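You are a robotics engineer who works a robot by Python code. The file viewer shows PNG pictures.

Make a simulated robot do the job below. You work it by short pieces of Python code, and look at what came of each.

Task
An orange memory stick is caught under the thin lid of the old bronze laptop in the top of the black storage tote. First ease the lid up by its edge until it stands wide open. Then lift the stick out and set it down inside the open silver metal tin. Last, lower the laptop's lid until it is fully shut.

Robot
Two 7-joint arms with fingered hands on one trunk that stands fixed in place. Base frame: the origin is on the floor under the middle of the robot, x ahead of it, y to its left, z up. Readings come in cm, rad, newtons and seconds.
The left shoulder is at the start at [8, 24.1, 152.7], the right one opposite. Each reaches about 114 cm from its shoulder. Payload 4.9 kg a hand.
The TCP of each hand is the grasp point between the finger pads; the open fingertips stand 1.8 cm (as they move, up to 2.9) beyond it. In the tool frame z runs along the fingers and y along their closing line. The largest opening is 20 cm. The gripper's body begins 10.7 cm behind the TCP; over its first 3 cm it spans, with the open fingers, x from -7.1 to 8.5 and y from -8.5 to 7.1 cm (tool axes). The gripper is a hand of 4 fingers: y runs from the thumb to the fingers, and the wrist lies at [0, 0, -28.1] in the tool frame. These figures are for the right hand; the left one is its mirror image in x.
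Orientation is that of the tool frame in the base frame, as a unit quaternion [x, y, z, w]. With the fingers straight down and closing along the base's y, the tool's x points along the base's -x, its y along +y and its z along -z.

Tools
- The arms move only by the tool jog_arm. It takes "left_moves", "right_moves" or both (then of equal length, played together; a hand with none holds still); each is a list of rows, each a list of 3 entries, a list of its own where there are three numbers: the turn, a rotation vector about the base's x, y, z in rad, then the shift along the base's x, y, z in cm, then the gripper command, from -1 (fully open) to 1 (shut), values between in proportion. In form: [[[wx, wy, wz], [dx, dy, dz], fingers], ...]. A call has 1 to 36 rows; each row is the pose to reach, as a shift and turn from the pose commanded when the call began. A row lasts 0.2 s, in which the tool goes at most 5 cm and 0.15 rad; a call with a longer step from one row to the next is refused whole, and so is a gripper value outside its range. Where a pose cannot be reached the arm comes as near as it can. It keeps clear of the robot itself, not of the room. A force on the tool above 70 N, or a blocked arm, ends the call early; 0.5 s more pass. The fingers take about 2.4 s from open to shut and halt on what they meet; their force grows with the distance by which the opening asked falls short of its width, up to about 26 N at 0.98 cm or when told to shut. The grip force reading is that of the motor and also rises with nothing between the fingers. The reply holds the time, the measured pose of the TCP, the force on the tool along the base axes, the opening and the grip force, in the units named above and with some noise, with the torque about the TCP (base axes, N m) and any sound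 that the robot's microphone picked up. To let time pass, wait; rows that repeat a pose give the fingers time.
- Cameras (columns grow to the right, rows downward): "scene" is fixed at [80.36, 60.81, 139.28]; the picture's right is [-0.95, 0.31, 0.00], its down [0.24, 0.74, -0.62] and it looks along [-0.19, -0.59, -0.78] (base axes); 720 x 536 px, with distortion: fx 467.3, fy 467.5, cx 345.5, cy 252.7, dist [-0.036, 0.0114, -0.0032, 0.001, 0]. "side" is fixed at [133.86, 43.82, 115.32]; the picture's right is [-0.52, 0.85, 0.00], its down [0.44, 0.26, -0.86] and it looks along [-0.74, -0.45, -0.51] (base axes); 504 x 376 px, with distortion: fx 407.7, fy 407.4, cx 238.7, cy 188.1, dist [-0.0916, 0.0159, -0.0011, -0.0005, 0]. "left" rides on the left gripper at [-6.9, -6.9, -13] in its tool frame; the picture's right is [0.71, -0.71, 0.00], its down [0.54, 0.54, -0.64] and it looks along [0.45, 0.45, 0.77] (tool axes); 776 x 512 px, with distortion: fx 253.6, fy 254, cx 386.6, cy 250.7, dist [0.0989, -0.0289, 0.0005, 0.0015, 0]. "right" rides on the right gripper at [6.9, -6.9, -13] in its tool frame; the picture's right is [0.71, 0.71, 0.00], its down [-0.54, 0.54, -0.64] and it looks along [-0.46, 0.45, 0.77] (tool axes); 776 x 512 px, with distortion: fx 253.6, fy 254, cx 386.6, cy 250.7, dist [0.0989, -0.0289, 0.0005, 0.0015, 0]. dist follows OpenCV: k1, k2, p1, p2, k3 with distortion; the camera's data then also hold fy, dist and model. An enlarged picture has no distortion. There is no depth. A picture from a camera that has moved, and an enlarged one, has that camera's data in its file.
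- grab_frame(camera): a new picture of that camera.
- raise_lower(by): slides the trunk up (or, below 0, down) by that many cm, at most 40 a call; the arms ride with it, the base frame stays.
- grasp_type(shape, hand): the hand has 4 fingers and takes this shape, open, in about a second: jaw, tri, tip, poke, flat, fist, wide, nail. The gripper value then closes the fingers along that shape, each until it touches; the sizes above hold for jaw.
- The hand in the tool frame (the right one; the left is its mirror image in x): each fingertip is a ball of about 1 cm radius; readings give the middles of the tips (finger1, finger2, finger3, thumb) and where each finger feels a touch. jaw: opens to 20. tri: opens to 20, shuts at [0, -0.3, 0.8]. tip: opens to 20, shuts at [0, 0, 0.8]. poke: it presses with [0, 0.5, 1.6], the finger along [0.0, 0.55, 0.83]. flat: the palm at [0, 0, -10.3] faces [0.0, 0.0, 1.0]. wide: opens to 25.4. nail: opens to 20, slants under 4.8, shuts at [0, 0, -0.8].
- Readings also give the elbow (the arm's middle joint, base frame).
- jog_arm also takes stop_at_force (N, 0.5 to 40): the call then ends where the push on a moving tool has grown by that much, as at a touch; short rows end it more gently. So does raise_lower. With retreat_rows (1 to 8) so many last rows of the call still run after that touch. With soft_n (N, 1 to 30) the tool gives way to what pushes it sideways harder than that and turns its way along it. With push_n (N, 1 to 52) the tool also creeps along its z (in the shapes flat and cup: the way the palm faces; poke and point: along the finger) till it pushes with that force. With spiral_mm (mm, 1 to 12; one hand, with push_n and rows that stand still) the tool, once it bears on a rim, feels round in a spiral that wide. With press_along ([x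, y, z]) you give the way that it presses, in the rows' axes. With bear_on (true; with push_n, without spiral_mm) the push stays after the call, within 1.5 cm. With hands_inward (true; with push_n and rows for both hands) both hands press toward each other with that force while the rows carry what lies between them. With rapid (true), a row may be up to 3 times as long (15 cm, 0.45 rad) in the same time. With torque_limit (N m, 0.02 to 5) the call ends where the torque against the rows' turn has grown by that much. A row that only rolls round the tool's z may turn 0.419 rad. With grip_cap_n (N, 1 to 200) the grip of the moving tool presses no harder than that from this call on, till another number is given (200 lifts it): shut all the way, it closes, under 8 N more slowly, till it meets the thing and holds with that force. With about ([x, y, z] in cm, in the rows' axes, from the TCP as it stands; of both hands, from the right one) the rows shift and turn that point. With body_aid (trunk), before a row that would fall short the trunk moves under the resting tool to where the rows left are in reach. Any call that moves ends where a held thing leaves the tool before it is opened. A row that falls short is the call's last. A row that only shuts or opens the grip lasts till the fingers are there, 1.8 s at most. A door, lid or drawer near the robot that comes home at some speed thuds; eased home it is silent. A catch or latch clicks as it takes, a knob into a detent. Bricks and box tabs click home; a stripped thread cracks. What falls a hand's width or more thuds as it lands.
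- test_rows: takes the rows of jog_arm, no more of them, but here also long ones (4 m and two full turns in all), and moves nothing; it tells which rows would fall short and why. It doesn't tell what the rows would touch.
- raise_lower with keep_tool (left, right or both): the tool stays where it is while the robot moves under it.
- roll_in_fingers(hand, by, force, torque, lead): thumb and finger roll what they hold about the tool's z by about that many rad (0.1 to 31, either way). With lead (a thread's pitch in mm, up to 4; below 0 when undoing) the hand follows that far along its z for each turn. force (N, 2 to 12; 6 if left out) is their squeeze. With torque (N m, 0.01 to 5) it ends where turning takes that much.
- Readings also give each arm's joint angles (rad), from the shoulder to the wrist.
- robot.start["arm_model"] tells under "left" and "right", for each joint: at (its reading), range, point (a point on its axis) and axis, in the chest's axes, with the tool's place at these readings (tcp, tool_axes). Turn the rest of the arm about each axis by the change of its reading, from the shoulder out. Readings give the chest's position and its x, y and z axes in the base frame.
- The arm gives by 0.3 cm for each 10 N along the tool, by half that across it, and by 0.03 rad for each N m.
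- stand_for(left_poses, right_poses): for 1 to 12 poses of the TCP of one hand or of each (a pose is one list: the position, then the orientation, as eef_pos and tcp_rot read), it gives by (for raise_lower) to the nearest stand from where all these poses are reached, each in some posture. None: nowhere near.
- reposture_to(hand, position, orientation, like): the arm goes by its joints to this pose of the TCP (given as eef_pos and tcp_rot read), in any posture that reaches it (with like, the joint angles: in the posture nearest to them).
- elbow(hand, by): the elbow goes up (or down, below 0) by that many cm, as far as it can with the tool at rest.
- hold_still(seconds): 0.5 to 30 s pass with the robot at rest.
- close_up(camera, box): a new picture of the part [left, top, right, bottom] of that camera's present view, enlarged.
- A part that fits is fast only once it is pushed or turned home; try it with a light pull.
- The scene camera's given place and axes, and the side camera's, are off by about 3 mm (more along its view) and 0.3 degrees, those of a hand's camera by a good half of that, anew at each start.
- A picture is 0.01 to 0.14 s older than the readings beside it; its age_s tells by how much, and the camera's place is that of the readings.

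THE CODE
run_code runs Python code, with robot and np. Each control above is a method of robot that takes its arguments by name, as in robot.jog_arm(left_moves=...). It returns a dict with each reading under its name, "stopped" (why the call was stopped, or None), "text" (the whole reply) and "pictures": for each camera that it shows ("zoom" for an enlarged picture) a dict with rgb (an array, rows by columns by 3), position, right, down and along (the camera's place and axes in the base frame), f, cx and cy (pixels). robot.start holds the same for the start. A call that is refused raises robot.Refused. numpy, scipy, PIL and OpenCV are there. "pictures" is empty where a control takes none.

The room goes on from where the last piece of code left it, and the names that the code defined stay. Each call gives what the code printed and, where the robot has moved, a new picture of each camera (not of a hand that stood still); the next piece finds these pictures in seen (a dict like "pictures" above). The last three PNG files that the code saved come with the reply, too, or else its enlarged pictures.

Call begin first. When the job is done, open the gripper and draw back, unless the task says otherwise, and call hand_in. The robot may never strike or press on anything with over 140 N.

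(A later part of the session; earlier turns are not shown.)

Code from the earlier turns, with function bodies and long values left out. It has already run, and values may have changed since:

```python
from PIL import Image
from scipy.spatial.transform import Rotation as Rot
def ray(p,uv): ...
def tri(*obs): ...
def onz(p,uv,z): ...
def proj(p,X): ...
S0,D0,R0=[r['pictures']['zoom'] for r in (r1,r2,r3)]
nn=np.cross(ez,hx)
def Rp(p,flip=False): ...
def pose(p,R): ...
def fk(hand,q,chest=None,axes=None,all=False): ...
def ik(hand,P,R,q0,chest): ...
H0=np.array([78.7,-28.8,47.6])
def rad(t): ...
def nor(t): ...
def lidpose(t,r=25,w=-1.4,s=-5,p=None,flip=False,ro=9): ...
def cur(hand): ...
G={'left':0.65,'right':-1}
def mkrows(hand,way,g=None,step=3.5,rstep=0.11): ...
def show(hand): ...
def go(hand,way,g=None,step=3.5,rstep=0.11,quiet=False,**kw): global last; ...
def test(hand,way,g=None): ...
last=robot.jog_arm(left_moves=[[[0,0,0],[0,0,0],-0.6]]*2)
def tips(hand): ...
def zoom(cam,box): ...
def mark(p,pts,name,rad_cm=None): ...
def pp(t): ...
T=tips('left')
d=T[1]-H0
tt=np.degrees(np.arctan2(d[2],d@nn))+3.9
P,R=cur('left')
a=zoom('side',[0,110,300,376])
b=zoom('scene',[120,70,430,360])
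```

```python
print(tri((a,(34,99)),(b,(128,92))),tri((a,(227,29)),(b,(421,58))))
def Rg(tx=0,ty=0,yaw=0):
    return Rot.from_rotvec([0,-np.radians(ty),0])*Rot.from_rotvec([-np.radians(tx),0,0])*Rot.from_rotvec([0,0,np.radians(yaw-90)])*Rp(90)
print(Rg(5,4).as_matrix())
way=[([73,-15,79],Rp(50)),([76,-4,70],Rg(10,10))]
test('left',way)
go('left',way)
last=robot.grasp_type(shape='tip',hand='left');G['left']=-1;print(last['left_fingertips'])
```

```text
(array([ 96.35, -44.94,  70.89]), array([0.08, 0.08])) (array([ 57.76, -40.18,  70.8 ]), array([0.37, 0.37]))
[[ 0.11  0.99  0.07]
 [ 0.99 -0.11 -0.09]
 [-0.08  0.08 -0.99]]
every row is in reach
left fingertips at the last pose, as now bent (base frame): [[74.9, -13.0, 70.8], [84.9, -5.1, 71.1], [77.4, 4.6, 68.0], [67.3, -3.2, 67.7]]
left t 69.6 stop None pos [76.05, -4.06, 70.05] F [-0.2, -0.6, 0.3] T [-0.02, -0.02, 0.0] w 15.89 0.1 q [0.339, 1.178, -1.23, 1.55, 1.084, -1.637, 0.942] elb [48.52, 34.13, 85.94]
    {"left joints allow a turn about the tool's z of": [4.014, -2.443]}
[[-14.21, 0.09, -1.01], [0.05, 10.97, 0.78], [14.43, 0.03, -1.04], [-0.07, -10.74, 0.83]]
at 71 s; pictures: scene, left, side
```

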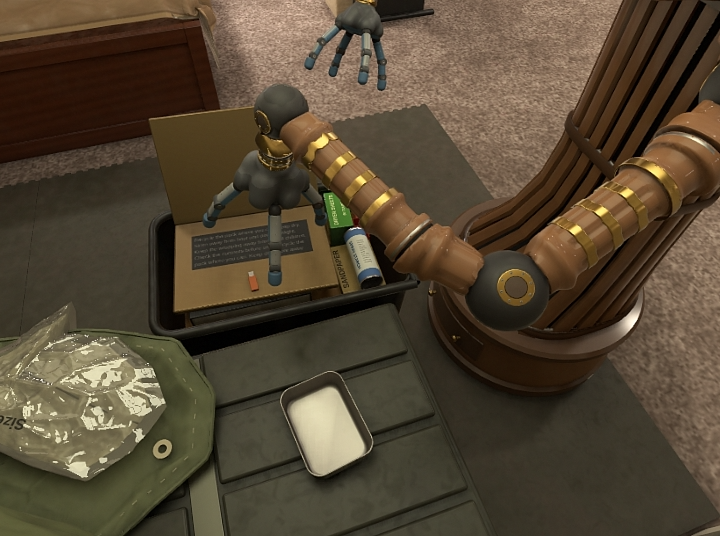

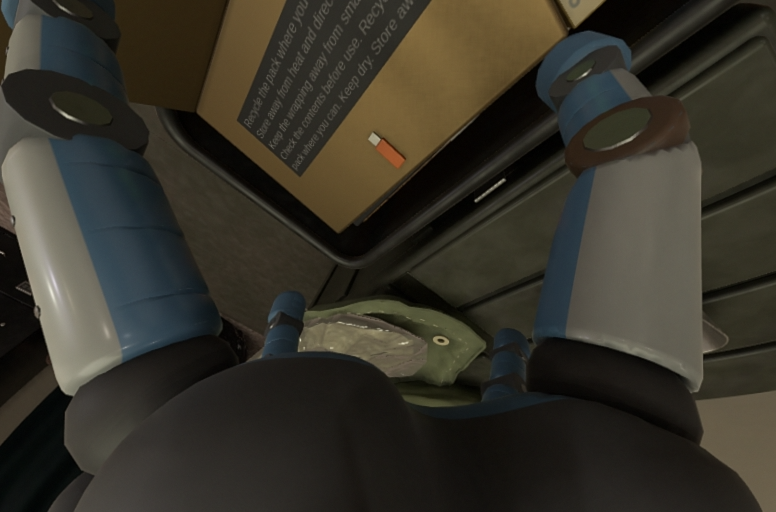

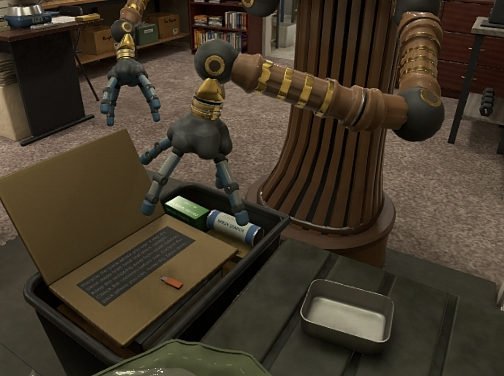

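```python
def zat(cam,X,half):
    p=robot.grab_frame(camera=cam)['pictures'][cam];u=proj(p,X)[0];h,w=p['rgb'].shape[:2]
    hw=half;hh=half*h/w
    x0=min(max(u[0]-hw,0),w-2*hw);y0=min(max(u[1]-hh,0),h-2*hh)
    return zoom(cam,[x0,y0,x0+2*hw,y0+2*hh])
SX=[81.7,-5.8,48.2]
V=[zat('left',SX,65)]
VS=zat('scene',SX,60);VD=zat('side',SX,42)
last=robot.jog_arm(left_moves=[[[0,0,0],[0,0,0],0.5]]*2);G['left']=0.5
print(last['left_fingertips'],last['left_grip_width'])
go('left',[([76,-4,57],Rg(8,4))])
V.append(zat('left',SX,75))
go('left',[([82,0,58],Rg(8,8))])
V.append(zat('left',SX,75))
for i,p in enumerate(V):Image.fromarray(p['rgb']).save(f'v{i}.png')
```

```text
[[-14.07, 0.03, -0.92], [-0.02, 3.22, 0.71], [14.43, 0.03, -1.04], [0.03, -3.48, 0.79]] 4.94
left t 75.0 stop None pos [76.02, -3.97, 57.05] F [0.4, 0.3, 0.2] T [-0.02, -0.02, 0.0] w 4.94 0.1 q [0.291, 1.061, -1.293, 1.351, 1.035, -1.539, 0.833] elb [46.95, 31.52, 80.94]
    {"left joints allow a turn about the tool's z of": [3.84, -3.316]}
left t 76.1 stop None pos [81.83, -0.16, 58.0] F [-0.3, 0.2, 0.1] T [-0.03, 0.0, 0.0] w 4.94 0.1 q [0.309, 1.105, -1.281, 1.26, 1.019, -1.478, 0.737] elb [47.7, 32.53, 82.71]
    {"left joints allow a turn about the tool's z of": [3.84, -2.443]}
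at 76 s; pictures: scene, left, side, v0.png, v1.png, v2.png
```

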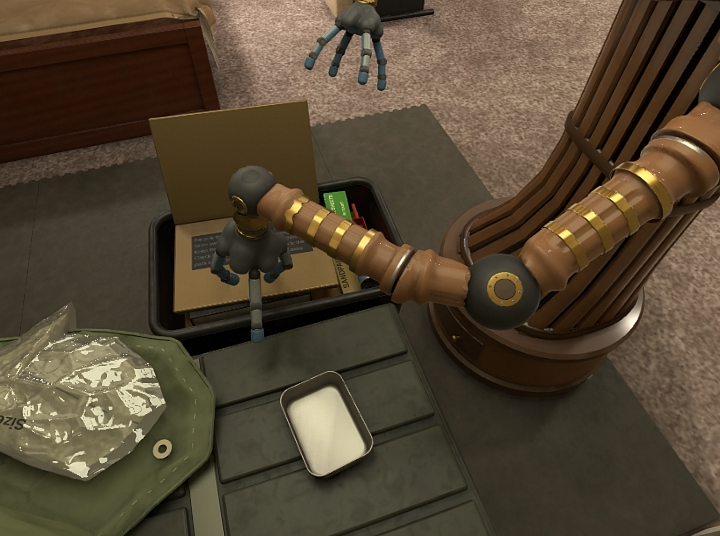

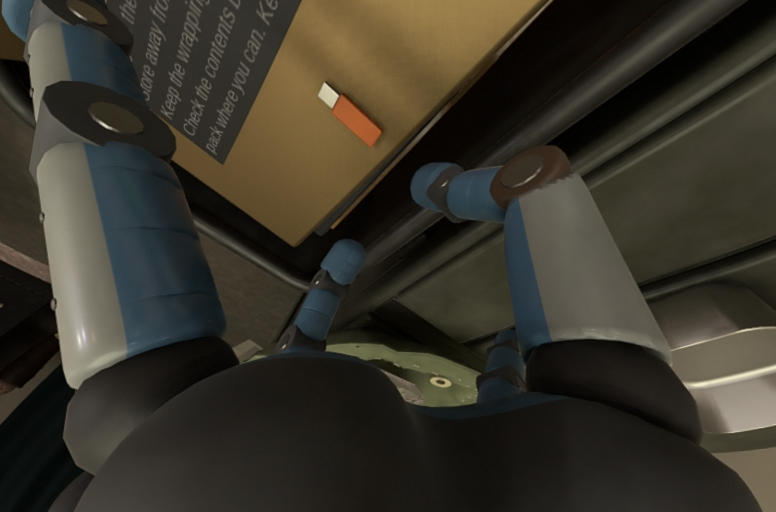

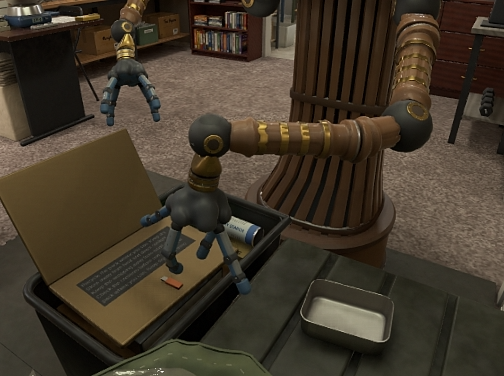

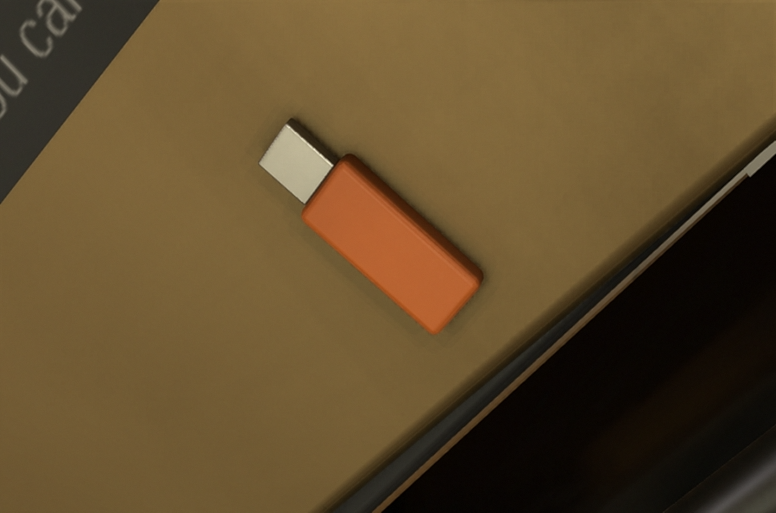

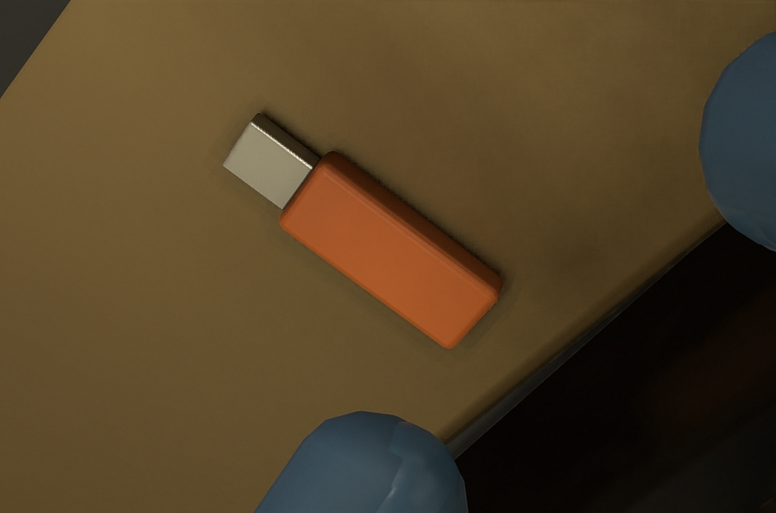

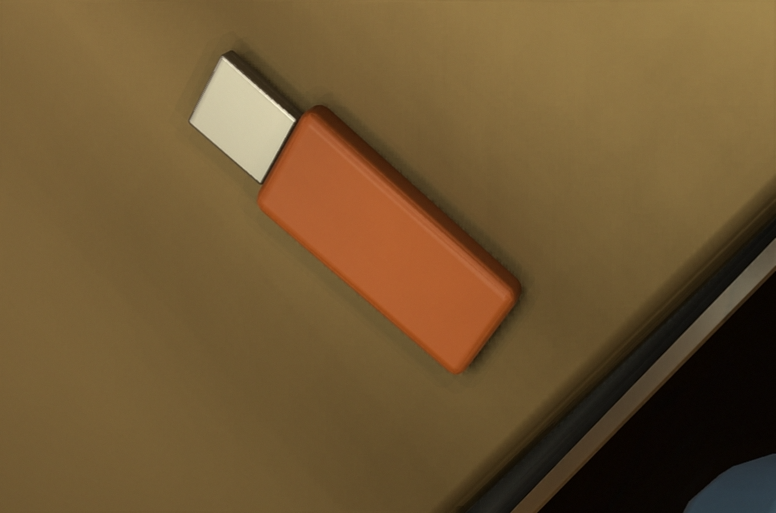

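```python
Image.fromarray(VS['rgb']).save('a.png');Image.fromarray(VD['rgb']).save('b.png')
cs={'plug+x':[(259,162),(223,165),(189,121)],'plug-x':[(288,124),(252,121),(224,55)],'end+x':[(436,333),(450,349),(457,374)],'end-x':[(480,284),(497,296),(516,298)],'sh+x':[(303,214),(280,223),(258,201)],'sh-x':[(342,161),(322,163),(309,113)]}
C={}
for k,uv in cs.items():
    X,e=tri(*zip(V,uv));C[k]=X;print(k,X,e,proj(VS,X),proj(VD,X))
V3=zoom('left',[280,130,560,400]);Image.fromarray(V3['rgb']).save('c.png')
```

```text
plug+x [82.25 -9.3  48.11] [0.09 0.08 0.03] [[335.08 207.41]] [[178.33 168.7 ]]
plug-x [81.13 -9.29 48.06] [0.06 0.06 0.01] [[362.75 201.38]] [[196.71 153.29]]
end+x [82.35 -3.82 48.45] [0.09 0.06 0.06] [[357.07 310.79]] [[282.62 214.38]]
end-x [80.81 -3.8  48.28] [0.08 0.05 0.04] [[396.65 303.54]] [[307.64 194.02]]
sh+x [82.42 -7.84 48.29] [0.1  0.07 0.04] [[336.97 233.83]] [[202.98 181.05]]
sh-x [80.92 -7.87 48.08] [0.08 0.07 0.02] [[374.59 227.06]] [[227.02 162.56]]
at 76 s; pictures: a.png, b.png, c.png
```

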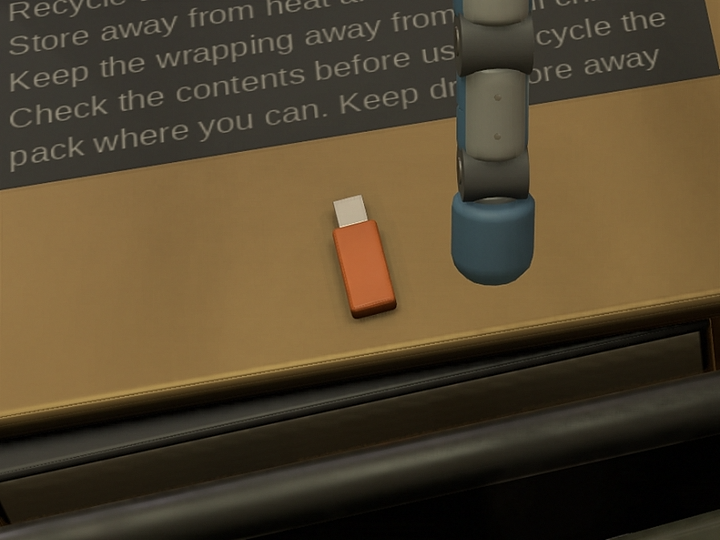

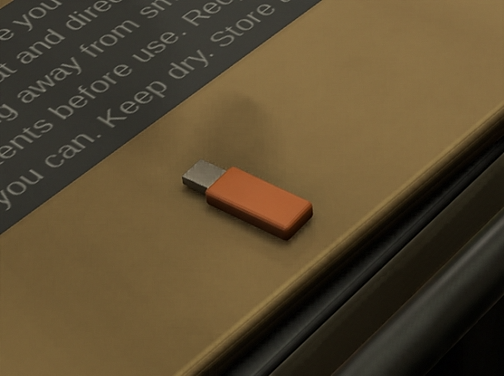

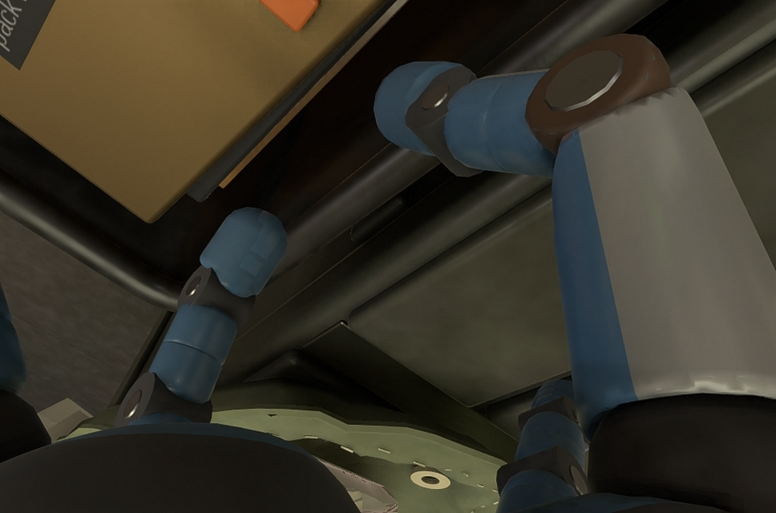

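```python
last=robot.raise_lower(by=-2.5);show('left')
RG=Rg(4,0,7.5);print(RG.as_matrix())
def tcp_for(mid,R): return np.array(mid,float)-R.apply([0,0,0.8])
test('left',[(tcp_for([81.62,-6.0,52.5],RG),RG),(tcp_for([81.62,-6.0,48.2],RG),RG)])
go('left',[(tcp_for([81.62,-6.0,52.0],RG),RG)],g=0.62,step=1.5)
go('left',[(tcp_for([81.62,-6.0,52.0],RG),RG)]*2)
T=tips('left');print(T,last['left_fingertips'])
a=zoom('side',[120,200,320,350]);mark(a,T,'a.png',1.0)
b=zoom('scene',[180,220,380,370]);mark(b,T,'b.png',1.0)
c=zoom('left',[280,130,500,300]);mark(c,list(T)+list(C.values()),'c.png')
```

```text
left t 77.1 stop None pos [81.8, 0.01, 55.57] F [0.0, 0.9, -0.3] T [-0.01, 0.02, -0.01] w 4.94 0.1 q [0.312, 1.114, -1.297, 1.264, 1.028, -1.47, 0.744] elb [47.91, 32.56, 80.56]
[[-0.02  1.   -0.  ]
 [ 1.    0.02 -0.07]
 [-0.07 -0.   -1.  ]]
every row is in reach
left fingertips at the last pose, as now bent (base frame): [[82.0, -20.4, 51.2], [85.1, -6.1, 48.2], [81.4, 8.4, 49.1], [78.2, -6.2, 48.2]]
left t 78.6 stop None pos [81.67, -6.1, 52.91] F [0.2, -0.1, 0.3] T [0.03, 0.01, -0.01] w 3.75 0.1 q [0.061, 1.157, -1.227, 0.913, 1.094, -1.515, 0.798] elb [49.63, 22.65, 82.37]
    {"left joints allow a turn about the tool's z of": [3.84, -2.269]}
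left t 79.3 stop None pos [81.7, -5.84, 52.8] F [0.2, 0.3, -0.3] T [0.02, 0.01, 0.01] w 3.75 0.1 q [0.068, 1.154, -1.23, 0.927, 1.086, -1.515, 0.81] elb [49.48, 22.84, 82.3]
    {"left joints allow a turn about the tool's z of": [3.84, -2.269]}
[[ 82.07 -20.35  55.15]
 [ 84.54  -5.85  52.  ]
 [ 81.32   8.81  53.08]
 [ 78.79  -5.92  51.96]] [[-14.64, 0.02, -1.34], [-0.02, 2.84, 0.8], [14.6, -0.03, -1.29], [0.05, -2.91, 0.84]]
at 79 s; pictures: scene, right, left, side, a.png, b.png, c.png
```

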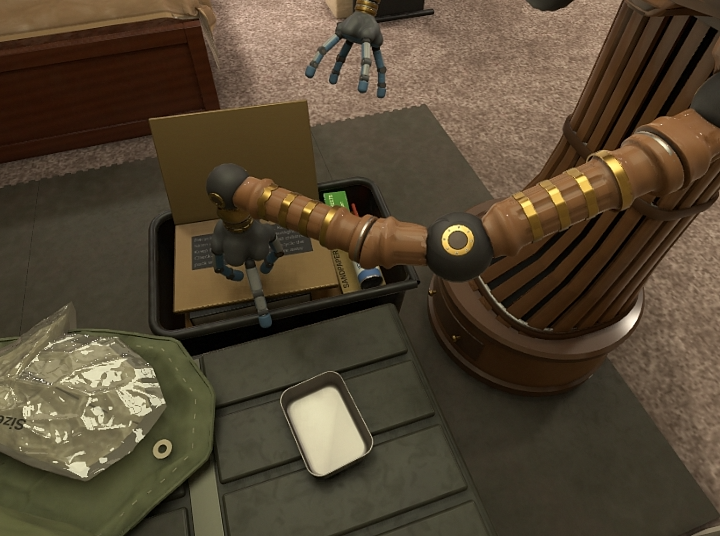

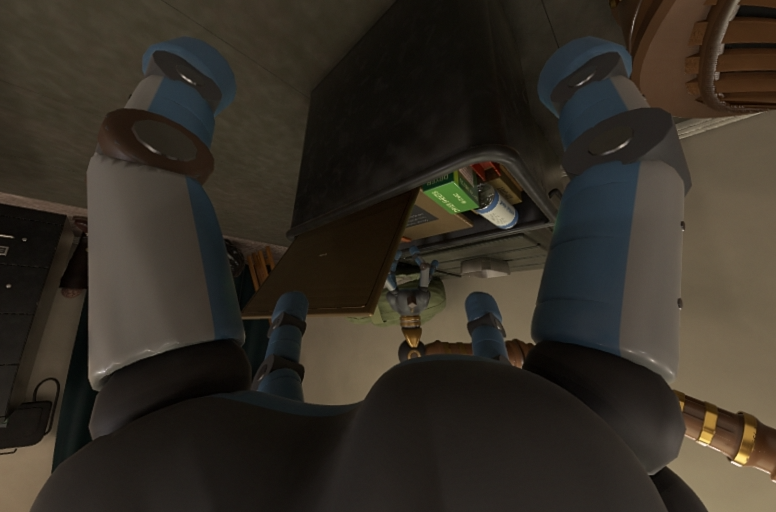

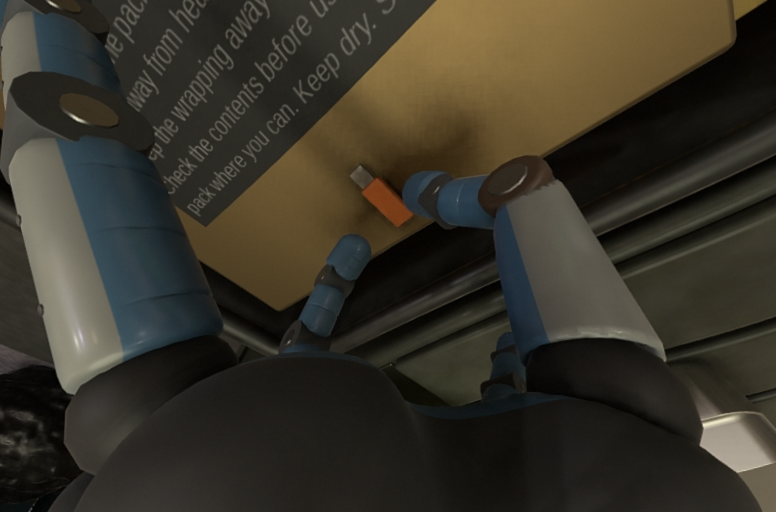

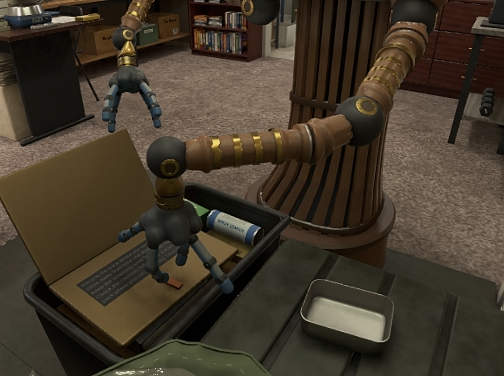

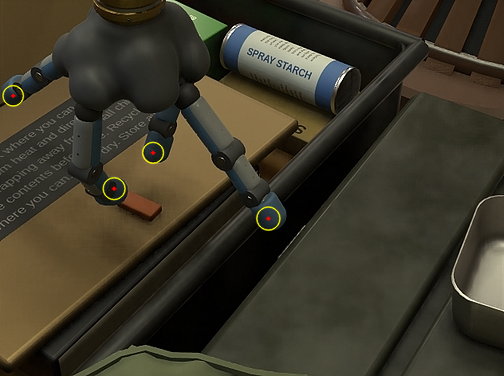

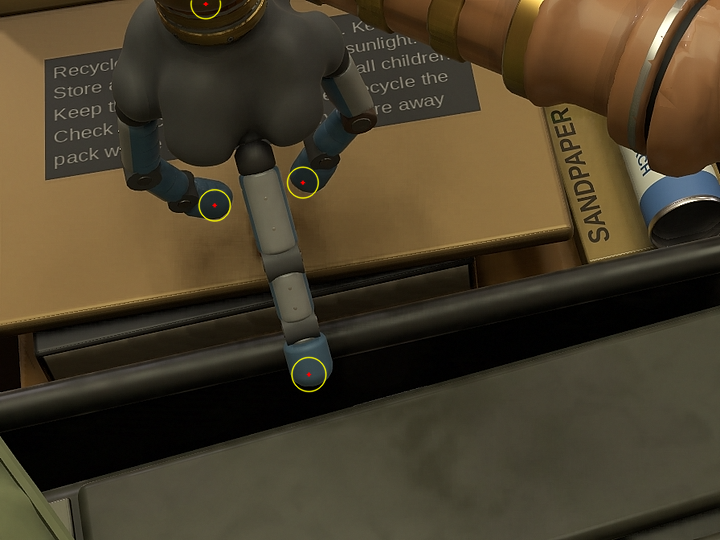

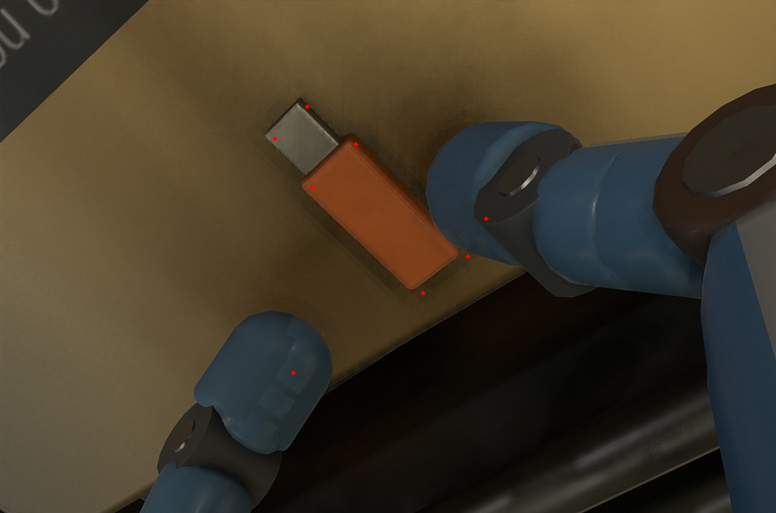

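```python
def plane(p,u1,u2):
    o,v1=ray(p,u1);_,v2=ray(p,u2);n=np.cross(v1,v2);return o,n/np.linalg.norm(n)
o,n=plane(b,(200,452),(700,316))
for uv in [(220,336),(300,236),(400,112)]:
    o2,v=ray(a,uv);print('case edge',o2+v*((o-o2)@n)/(v@n))
print('corner',tri((S0,(627,365)),(a,(423,93))))
go('left',[(tcp_for([81.62,-6.1,49.6],RG),RG)],step=0.5,stop_at_force=2.5)
print(tips('left'))
if not last['stopped']:
    go('left',[(tcp_for([81.62,-6.1,48.0],RG),RG)],step=0.12,stop_at_force=2.0)
T=tips('left');print(T,last['left_fingertips'])
a=zoom('side',[130,235,260,330]);mark(a,T,'a.png',1.0)
c=zoom('left',[300,150,480,300]);mark(c,list(T)+list(C.values()),'c.png')
```

```text
case edge [100.    17.41  63.01]
case edge [86.76 15.34 59.15]
case edge [62.25 12.08 52.99]
corner (array([52.61, 10.13, 48.48]), array([0.31, 0.31]))
left t 80.7 stop None pos [81.52, -6.22, 50.21] F [0.2, 0.4, 0.7] T [0.14, 0.01, -0.03] w 3.75 0.0 q [0.045, 1.133, -1.23, 0.881, 1.07, -1.482, 0.791] elb [49.29, 22.2, 81.47]
    {'left_touch': [None, None, [15.11, 0.01, -0.71], None], "left joints allow a turn about the tool's z of": [3.84, -2.269]}
[[ 81.87 -20.73  52.52]
 [ 84.36  -6.23  49.41]
 [ 81.24   8.58  50.76]
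 [ 78.61  -6.29  49.37]]
left t 81.8 stop stopped in row 3 (left hand): the force on the tool changed by as much as was asked; the commanded pose now lies on the row's line, as far along as the tool got pos [81.55, -6.08, 50.29] F [0.5, -0.5, 1.4] T [0.24, 0.0, 0.06] w 3.75 0.0 q [0.045, 1.131, -1.23, 0.88, 1.066, -1.482, 0.791] elb [49.29, 22.2, 81.47]
    {'left_touch': [None, None, [15.08, -0.05, -0.67], None], "left joints allow a turn about the tool's z of": [3.84, -2.269], 'stopped in row 3 (left hand)': "the force on the tool changed by as much as was asked; the commanded pose now lies on the row's line, as far along as the tool got"}
[[ 81.89 -20.6   52.58]
 [ 84.39  -6.09  49.5 ]
 [ 81.2    8.57  50.7 ]
 [ 78.64  -6.15  49.44]] [[-14.64, 0.02, -1.34], [-0.02, 2.84, 0.8], [14.6, -0.02, -1.36], [0.05, -2.91, 0.84]]
at 82 s; pictures: scene, left, side, a.png, c.png
```

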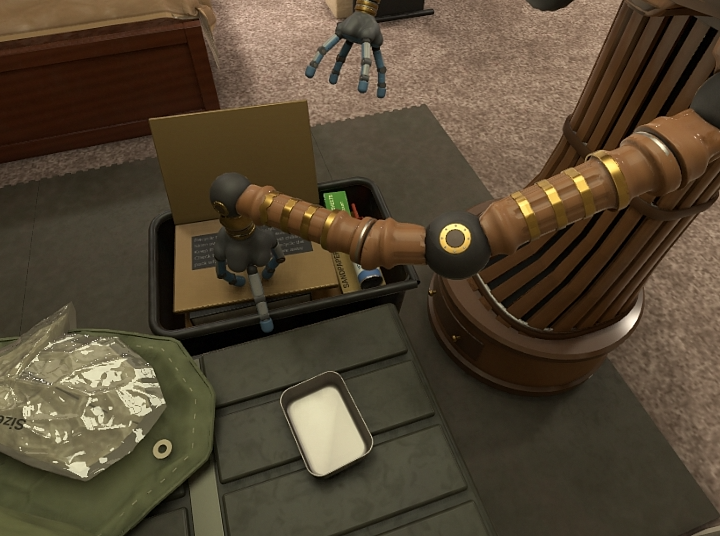

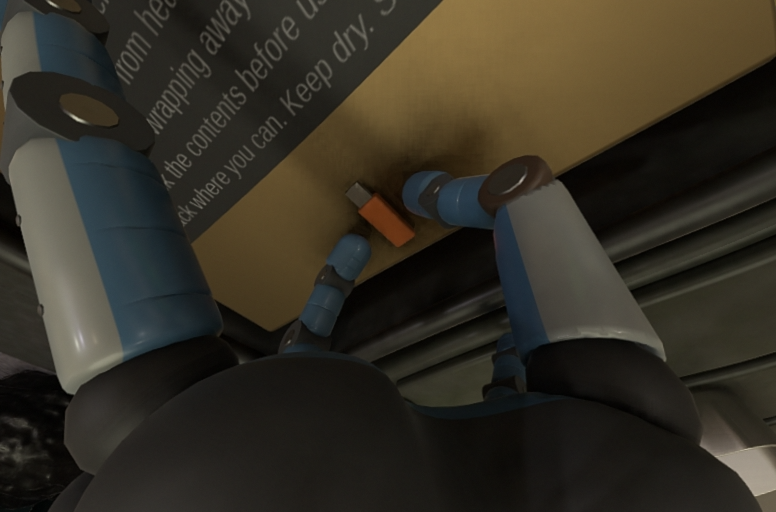

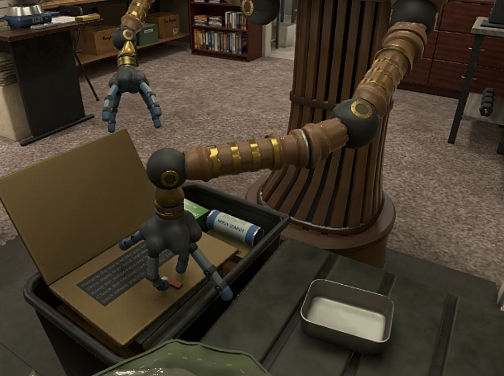

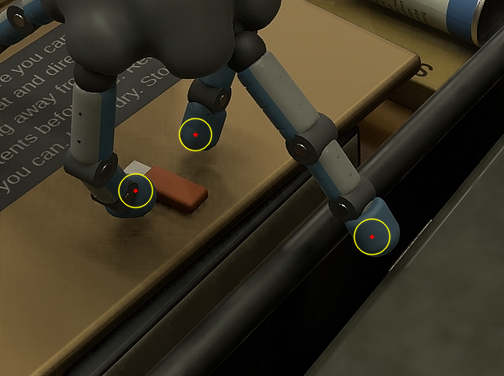

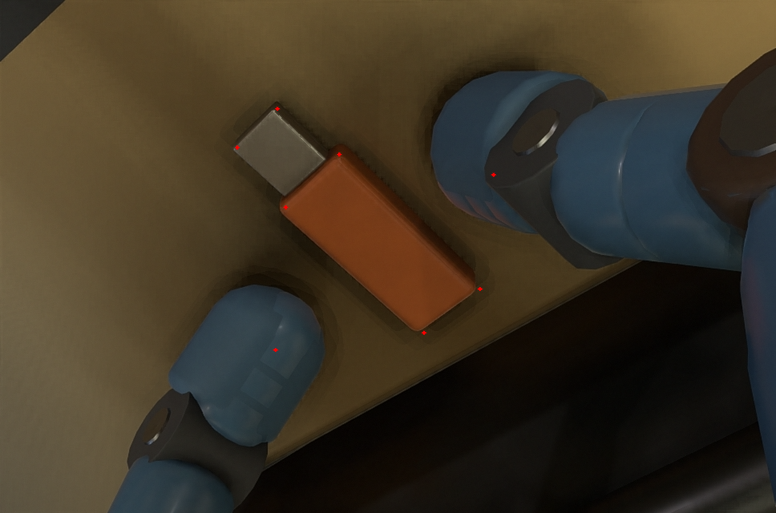

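```python
P,R=cur('left')
go('left',[(P+[0,0,1.2],R)],step=0.6)
RG=Rg(-4.5,0,7.5)
test('left',[(tcp_for([81.62,-6.0,50.6],RG),RG),(tcp_for([81.62,-6.0,48.2],RG),RG)])
```

```text
left t 82.8 stop None pos [81.72, -6.12, 51.53] F [-0.1, 0.4, 0.3] T [-0.01, 0.01, 0.01] w 3.75 0.0 q [0.054, 1.138, -1.222, 0.906, 1.068, -1.501, 0.801] elb [49.05, 22.47, 81.57]
    {"left joints allow a turn about the tool's z of": [3.84, -2.269]}
every row is in reach
left fingertips at the last pose, as now bent (base frame): [[81.7, -20.7, 49.1], [84.2, -5.9, 48.1], [81.2, 8.4, 51.3], [78.5, -6.0, 48.1]]
at 83 s; pictures: scene, left, side
```

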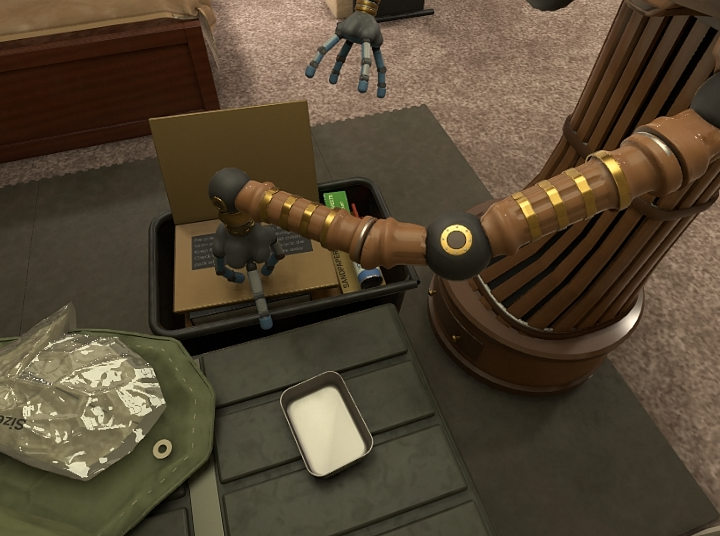

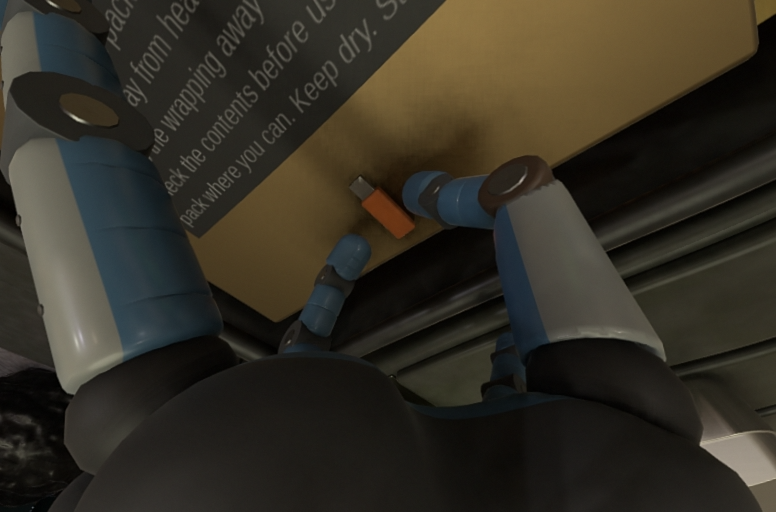

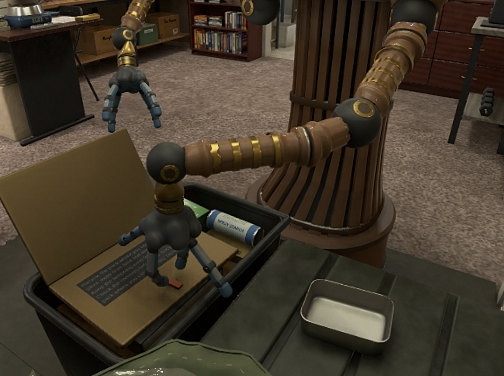

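```python
go('left',[(tcp_for([81.62,-6.0,50.6],RG),RG)],step=0.6,rstep=0.04)
print(tips('left'))
go('left',[(tcp_for([81.62,-6.0,49.4],RG),RG)],step=0.4,stop_at_force=2.5)
print(tips('left'))
if not last['stopped']:
    go('left',[(tcp_for([81.62,-6.0,48.0],RG),RG)],step=0.1,stop_at_force=2.0)
T=tips('left');print(T,last['left_fingertips'])
a=zoom('side',[130,235,260,330]);mark(a,T,'a.png',1.0)
c=zoom('left',[300,150,480,300]);mark(c,list(T)+list(C.values()),'c.png')
```

```text
left t 84.0 stop None pos [81.36, -5.99, 51.4] F [-0.3, -0.1, 0.0] T [-0.03, -0.02, -0.02] w 3.75 0.0 q [-0.042, 1.183, -1.262, 0.789, 1.03, -1.56, 0.806] elb [49.75, 18.28, 83.36]
    {"left joints allow a turn about the tool's z of": [3.84, -2.269]}
[[ 81.65 -20.69  51.56]
 [ 84.2   -5.89  50.6 ]
 [ 81.1    8.34  53.87]
 [ 78.45  -5.93  50.57]]
left t 85.3 stop None pos [81.7, -6.14, 50.17] F [-0.1, 0.1, -0.3] T [0.0, -0.06, -0.01] w 3.75 0.0 q [-0.063, 1.176, -1.257, 0.744, 1.023, -1.534, 0.787] elb [49.44, 17.51, 83.31]
    {"left joints allow a turn about the tool's z of": [3.84, -2.269]}
[[ 81.99 -20.84  50.33]
 [ 84.54  -6.04  49.37]
 [ 81.44   8.19  52.64]
 [ 78.79  -6.08  49.34]]
left t 87.8 stop stopped in row 10 (left hand): the force on the tool changed by as much as was asked; the commanded pose now lies on the row's line, as far along as the tool got pos [81.64, -6.06, 49.47] F [-0.5, -0.1, 0.5] T [0.03, -0.02, 0.01] w 3.77 0.1 q [-0.061, 1.168, -1.257, 0.744, 1.014, -1.524, 0.796] elb [49.21, 17.39, 82.81]
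    {"left joints allow a turn about the tool's z of": [3.84, -2.269], 'stopped in row 10 (left hand)': "the force on the tool changed by as much as was asked; the commanded pose now lies on the row's line, as far along as the tool got"}
[[ 82.05 -20.75  49.67]
 [ 84.48  -5.94  48.69]
 [ 81.24   8.28  51.9 ]
 [ 78.86  -6.13  48.55]] [[-14.64, 0.02, -1.34], [-0.02, 2.84, 0.8], [14.49, 0.0, -1.31], [-0.07, -2.79, 0.9]]
at 88 s; pictures: scene, left, side, a.png, c.png
```

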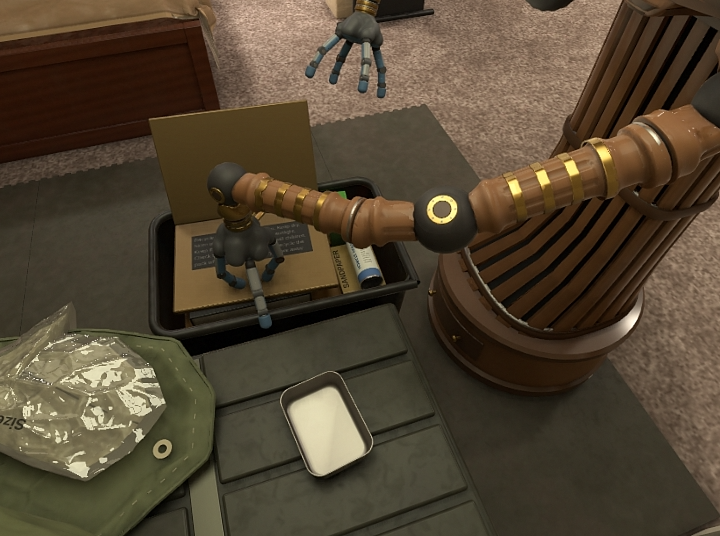

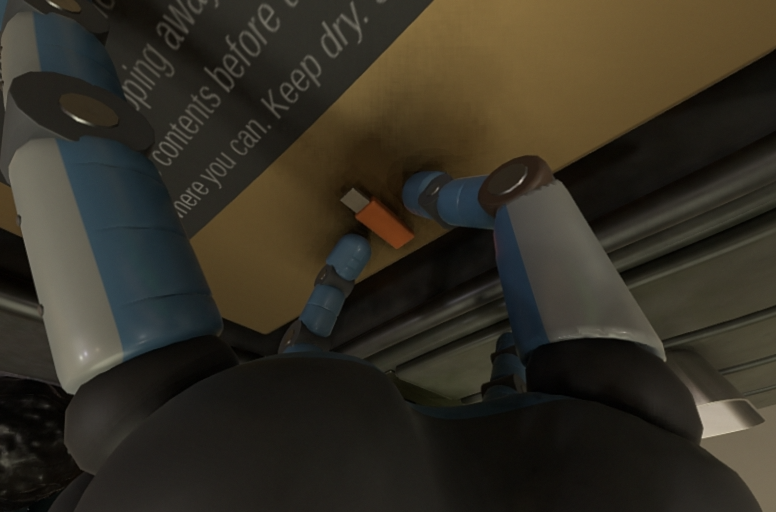

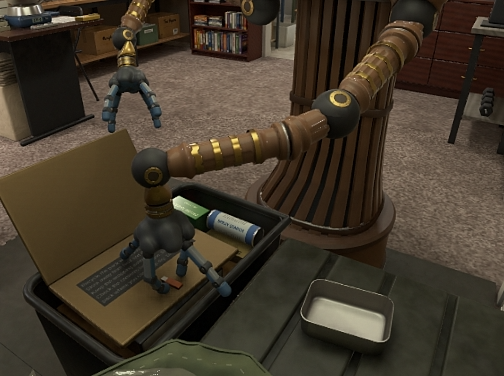

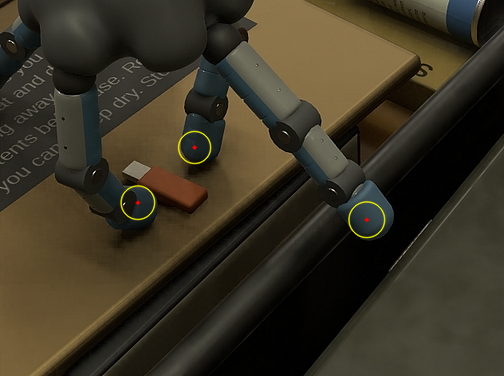

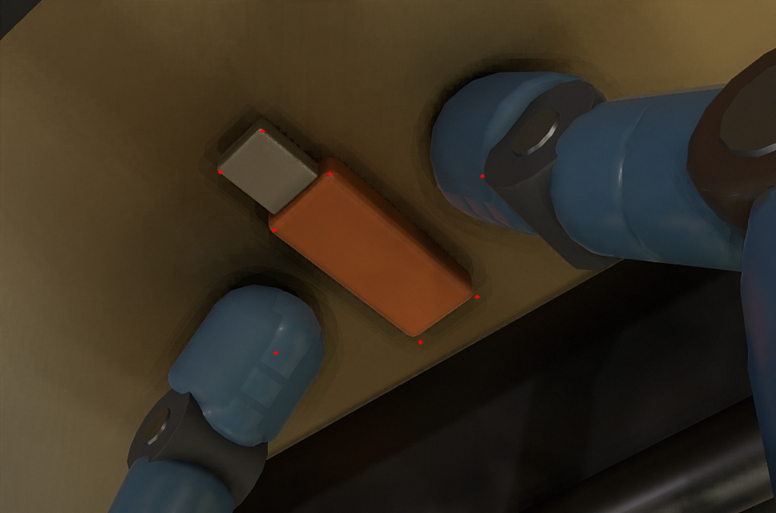

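```python
last=robot.jog_arm(left_moves=[[[0,0,0],[0,0,-0.1],0.62]]*4);show('left')
last=robot.jog_arm(left_moves=[[[0,0,0],[0,0,0.03],0.62]]*3);show('left')
last=robot.jog_arm(left_moves=[[[0,0,0],[0,0,0],g] for g in (0.7,0.76,0.82,0.9,1,1,1,1)],grip_cap_n=7);G['left']=1;show('left')
T=tips('left');print(T,last['left_fingertips'])
a=zoom('side',[130,235,260,330])
c=zoom('left',[300,150,480,300])
```

```text
left t 88.6 stop None pos [81.64, -6.04, 49.31] F [0.3, -0.3, 1.7] T [-0.01, 0.02, 0.02] w 3.77 0.0 q [-0.061, 1.166, -1.255, 0.744, 1.014, -1.522, 0.794] elb [48.89, 17.84, 82.79]
    {'left_mean force': [0.08, -0.4, 1.21], 'left_touch': [None, None, None, [-0.65, -3.04, 1.81]], 'right_mean force': [-0.34, -0.45, -0.07], "left joints allow a turn about the tool's z of": [3.84, -2.269]}
left t 89.3 stop None pos [81.64, -6.04, 49.34] F [0.2, 0.6, 2.4] T [0.01, 0.09, 0.0] w 3.66 0.1 q [-0.061, 1.166, -1.255, 0.744, 1.014, -1.524, 0.794] elb [49.0, 17.65, 82.94]
    {'left_mean force': [0.26, -0.37, 1.8], 'left_touch': [None, None, None, [-0.56, -2.98, 1.97]], 'right_mean force': [0.01, -0.2, -0.26], "left joints allow a turn about the tool's z of": [3.84, -2.269]}
left t 92.9 stop None pos [81.64, -6.05, 49.33] F [-0.5, -0.4, 2.6] T [0.02, 0.02, -0.01] w 2.06 5.4 q [-0.059, 1.166, -1.257, 0.745, 1.012, -1.522, 0.796] elb [49.35, 17.83, 83.12]
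    {'left_mean force': [-0.04, 0.04, 0.66], 'left_touch': [None, [-0.09, 0.72, 1.17], None, [-0.11, -0.99, 1.22]], 'right_mean force': [-0.05, -0.09, 0.01], "left joints allow a turn about the tool's z of": [3.84, -2.269]}
[[ 81.98 -18.65  48.39]
 [ 82.96  -5.95  48.82]
 [ 81.33   6.68  50.24]
 [ 80.06  -6.08  48.67]] [[-12.64, 0.0, -0.04], [0.02, 1.32, 0.52], [12.77, 0.03, 0.08], [-0.04, -1.58, 0.65]]
at 93 s; pictures: scene, left, side, 152_zoom.png, 153_zoom.png
```

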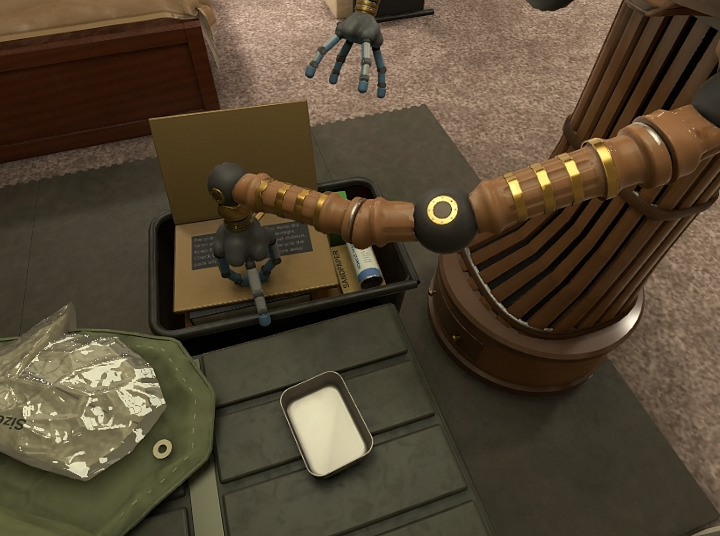

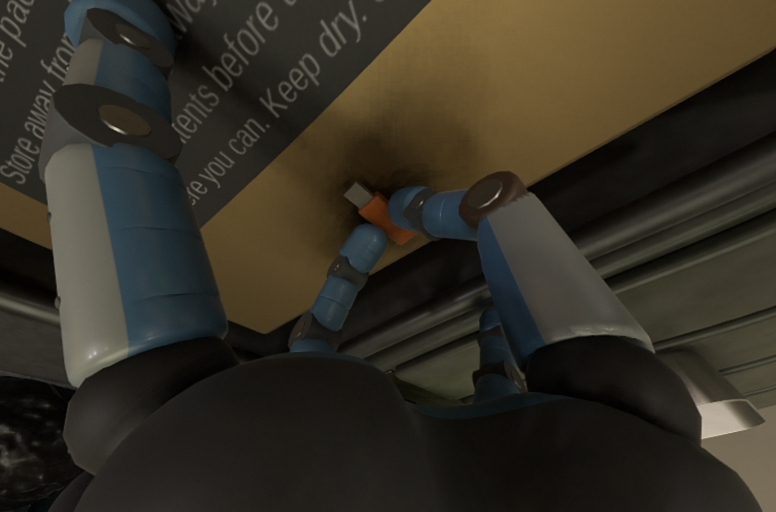

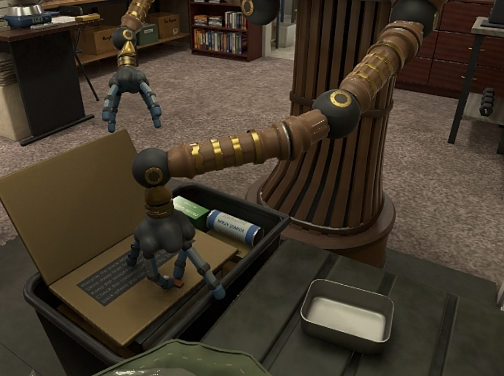

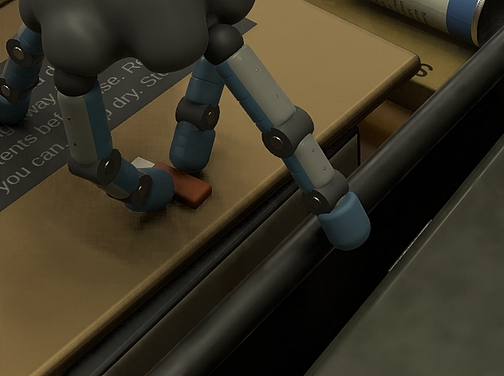

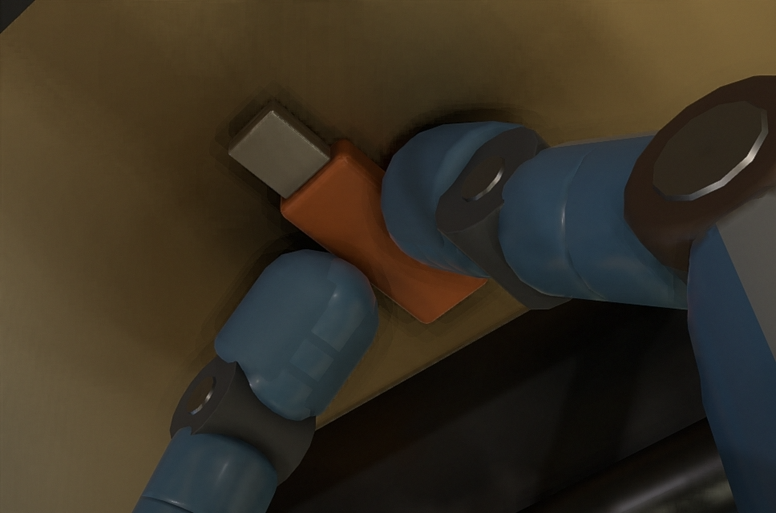

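```python
last=robot.jog_arm(left_moves=[[[0,0,0],[0,0,z],1] for z in (0.1,0.2,0.3,0.45,0.6,0.8,1.0,1.0)]);show('left')
print(last['left_fingertips'])
c0=zoom('left',[300,150,480,300])
last=robot.hold_still(seconds=3);show('left');print(last['left_fingertips'])
a=zoom('side',[130,235,260,330])
c=zoom('left',[300,150,480,300])
```

```text
left t 94.5 stop stopped in row 6 (left hand): the held thing left the tool; the commanded pose is now the measured one pos [81.76, -6.22, 50.02] F [-0.4, 0.2, 3.7] T [0.04, 0.02, -0.02] w 0.25 0.1 q [-0.061, 1.169, -1.251, 0.749, 1.012, -1.531, 0.798] elb [49.27, 17.68, 83.1]
    {'left_touch': [None, [-0.09, 0.74, 1.65], None, [-0.08, -0.97, 1.71]], "left joints allow a turn about the tool's z of": [3.84, -2.269], 'stopped in row 6 (left hand)': 'the held thing left the tool; the commanded pose is now the measured one'}
[[-14.42, 0.04, -1.35], [0.0, 1.21, 0.88], [14.59, -0.06, -1.34], [-0.05, -1.21, 0.98]]
left t 97.5 stop None pos [81.77, -6.17, 50.0] F [1.1, 0.6, 2.2] T [0.07, -0.01, 0.01] w 0.09 6.8 q [-0.061, 1.171, -1.251, 0.749, 1.011, -1.531, 0.798] elb [49.33, 17.65, 83.06]
    {'left_mean force': [-0.03, 0.25, 3.0], 'left_touch': [None, [0.0, 0.8, 1.8], [11.21, -0.08, 1.24], [-0.07, -0.96, 1.83]], 'right_mean force': [0.12, -0.14, -0.06]}
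[[-11.6, 0.07, 0.64], [0.0, 0.9, 0.77], [11.85, 0.01, 0.52], [0.04, -0.88, 0.85]]
at 98 s; pictures: scene, left, side, 156_zoom.png, 158_zoom.png, 159_zoom.png
```

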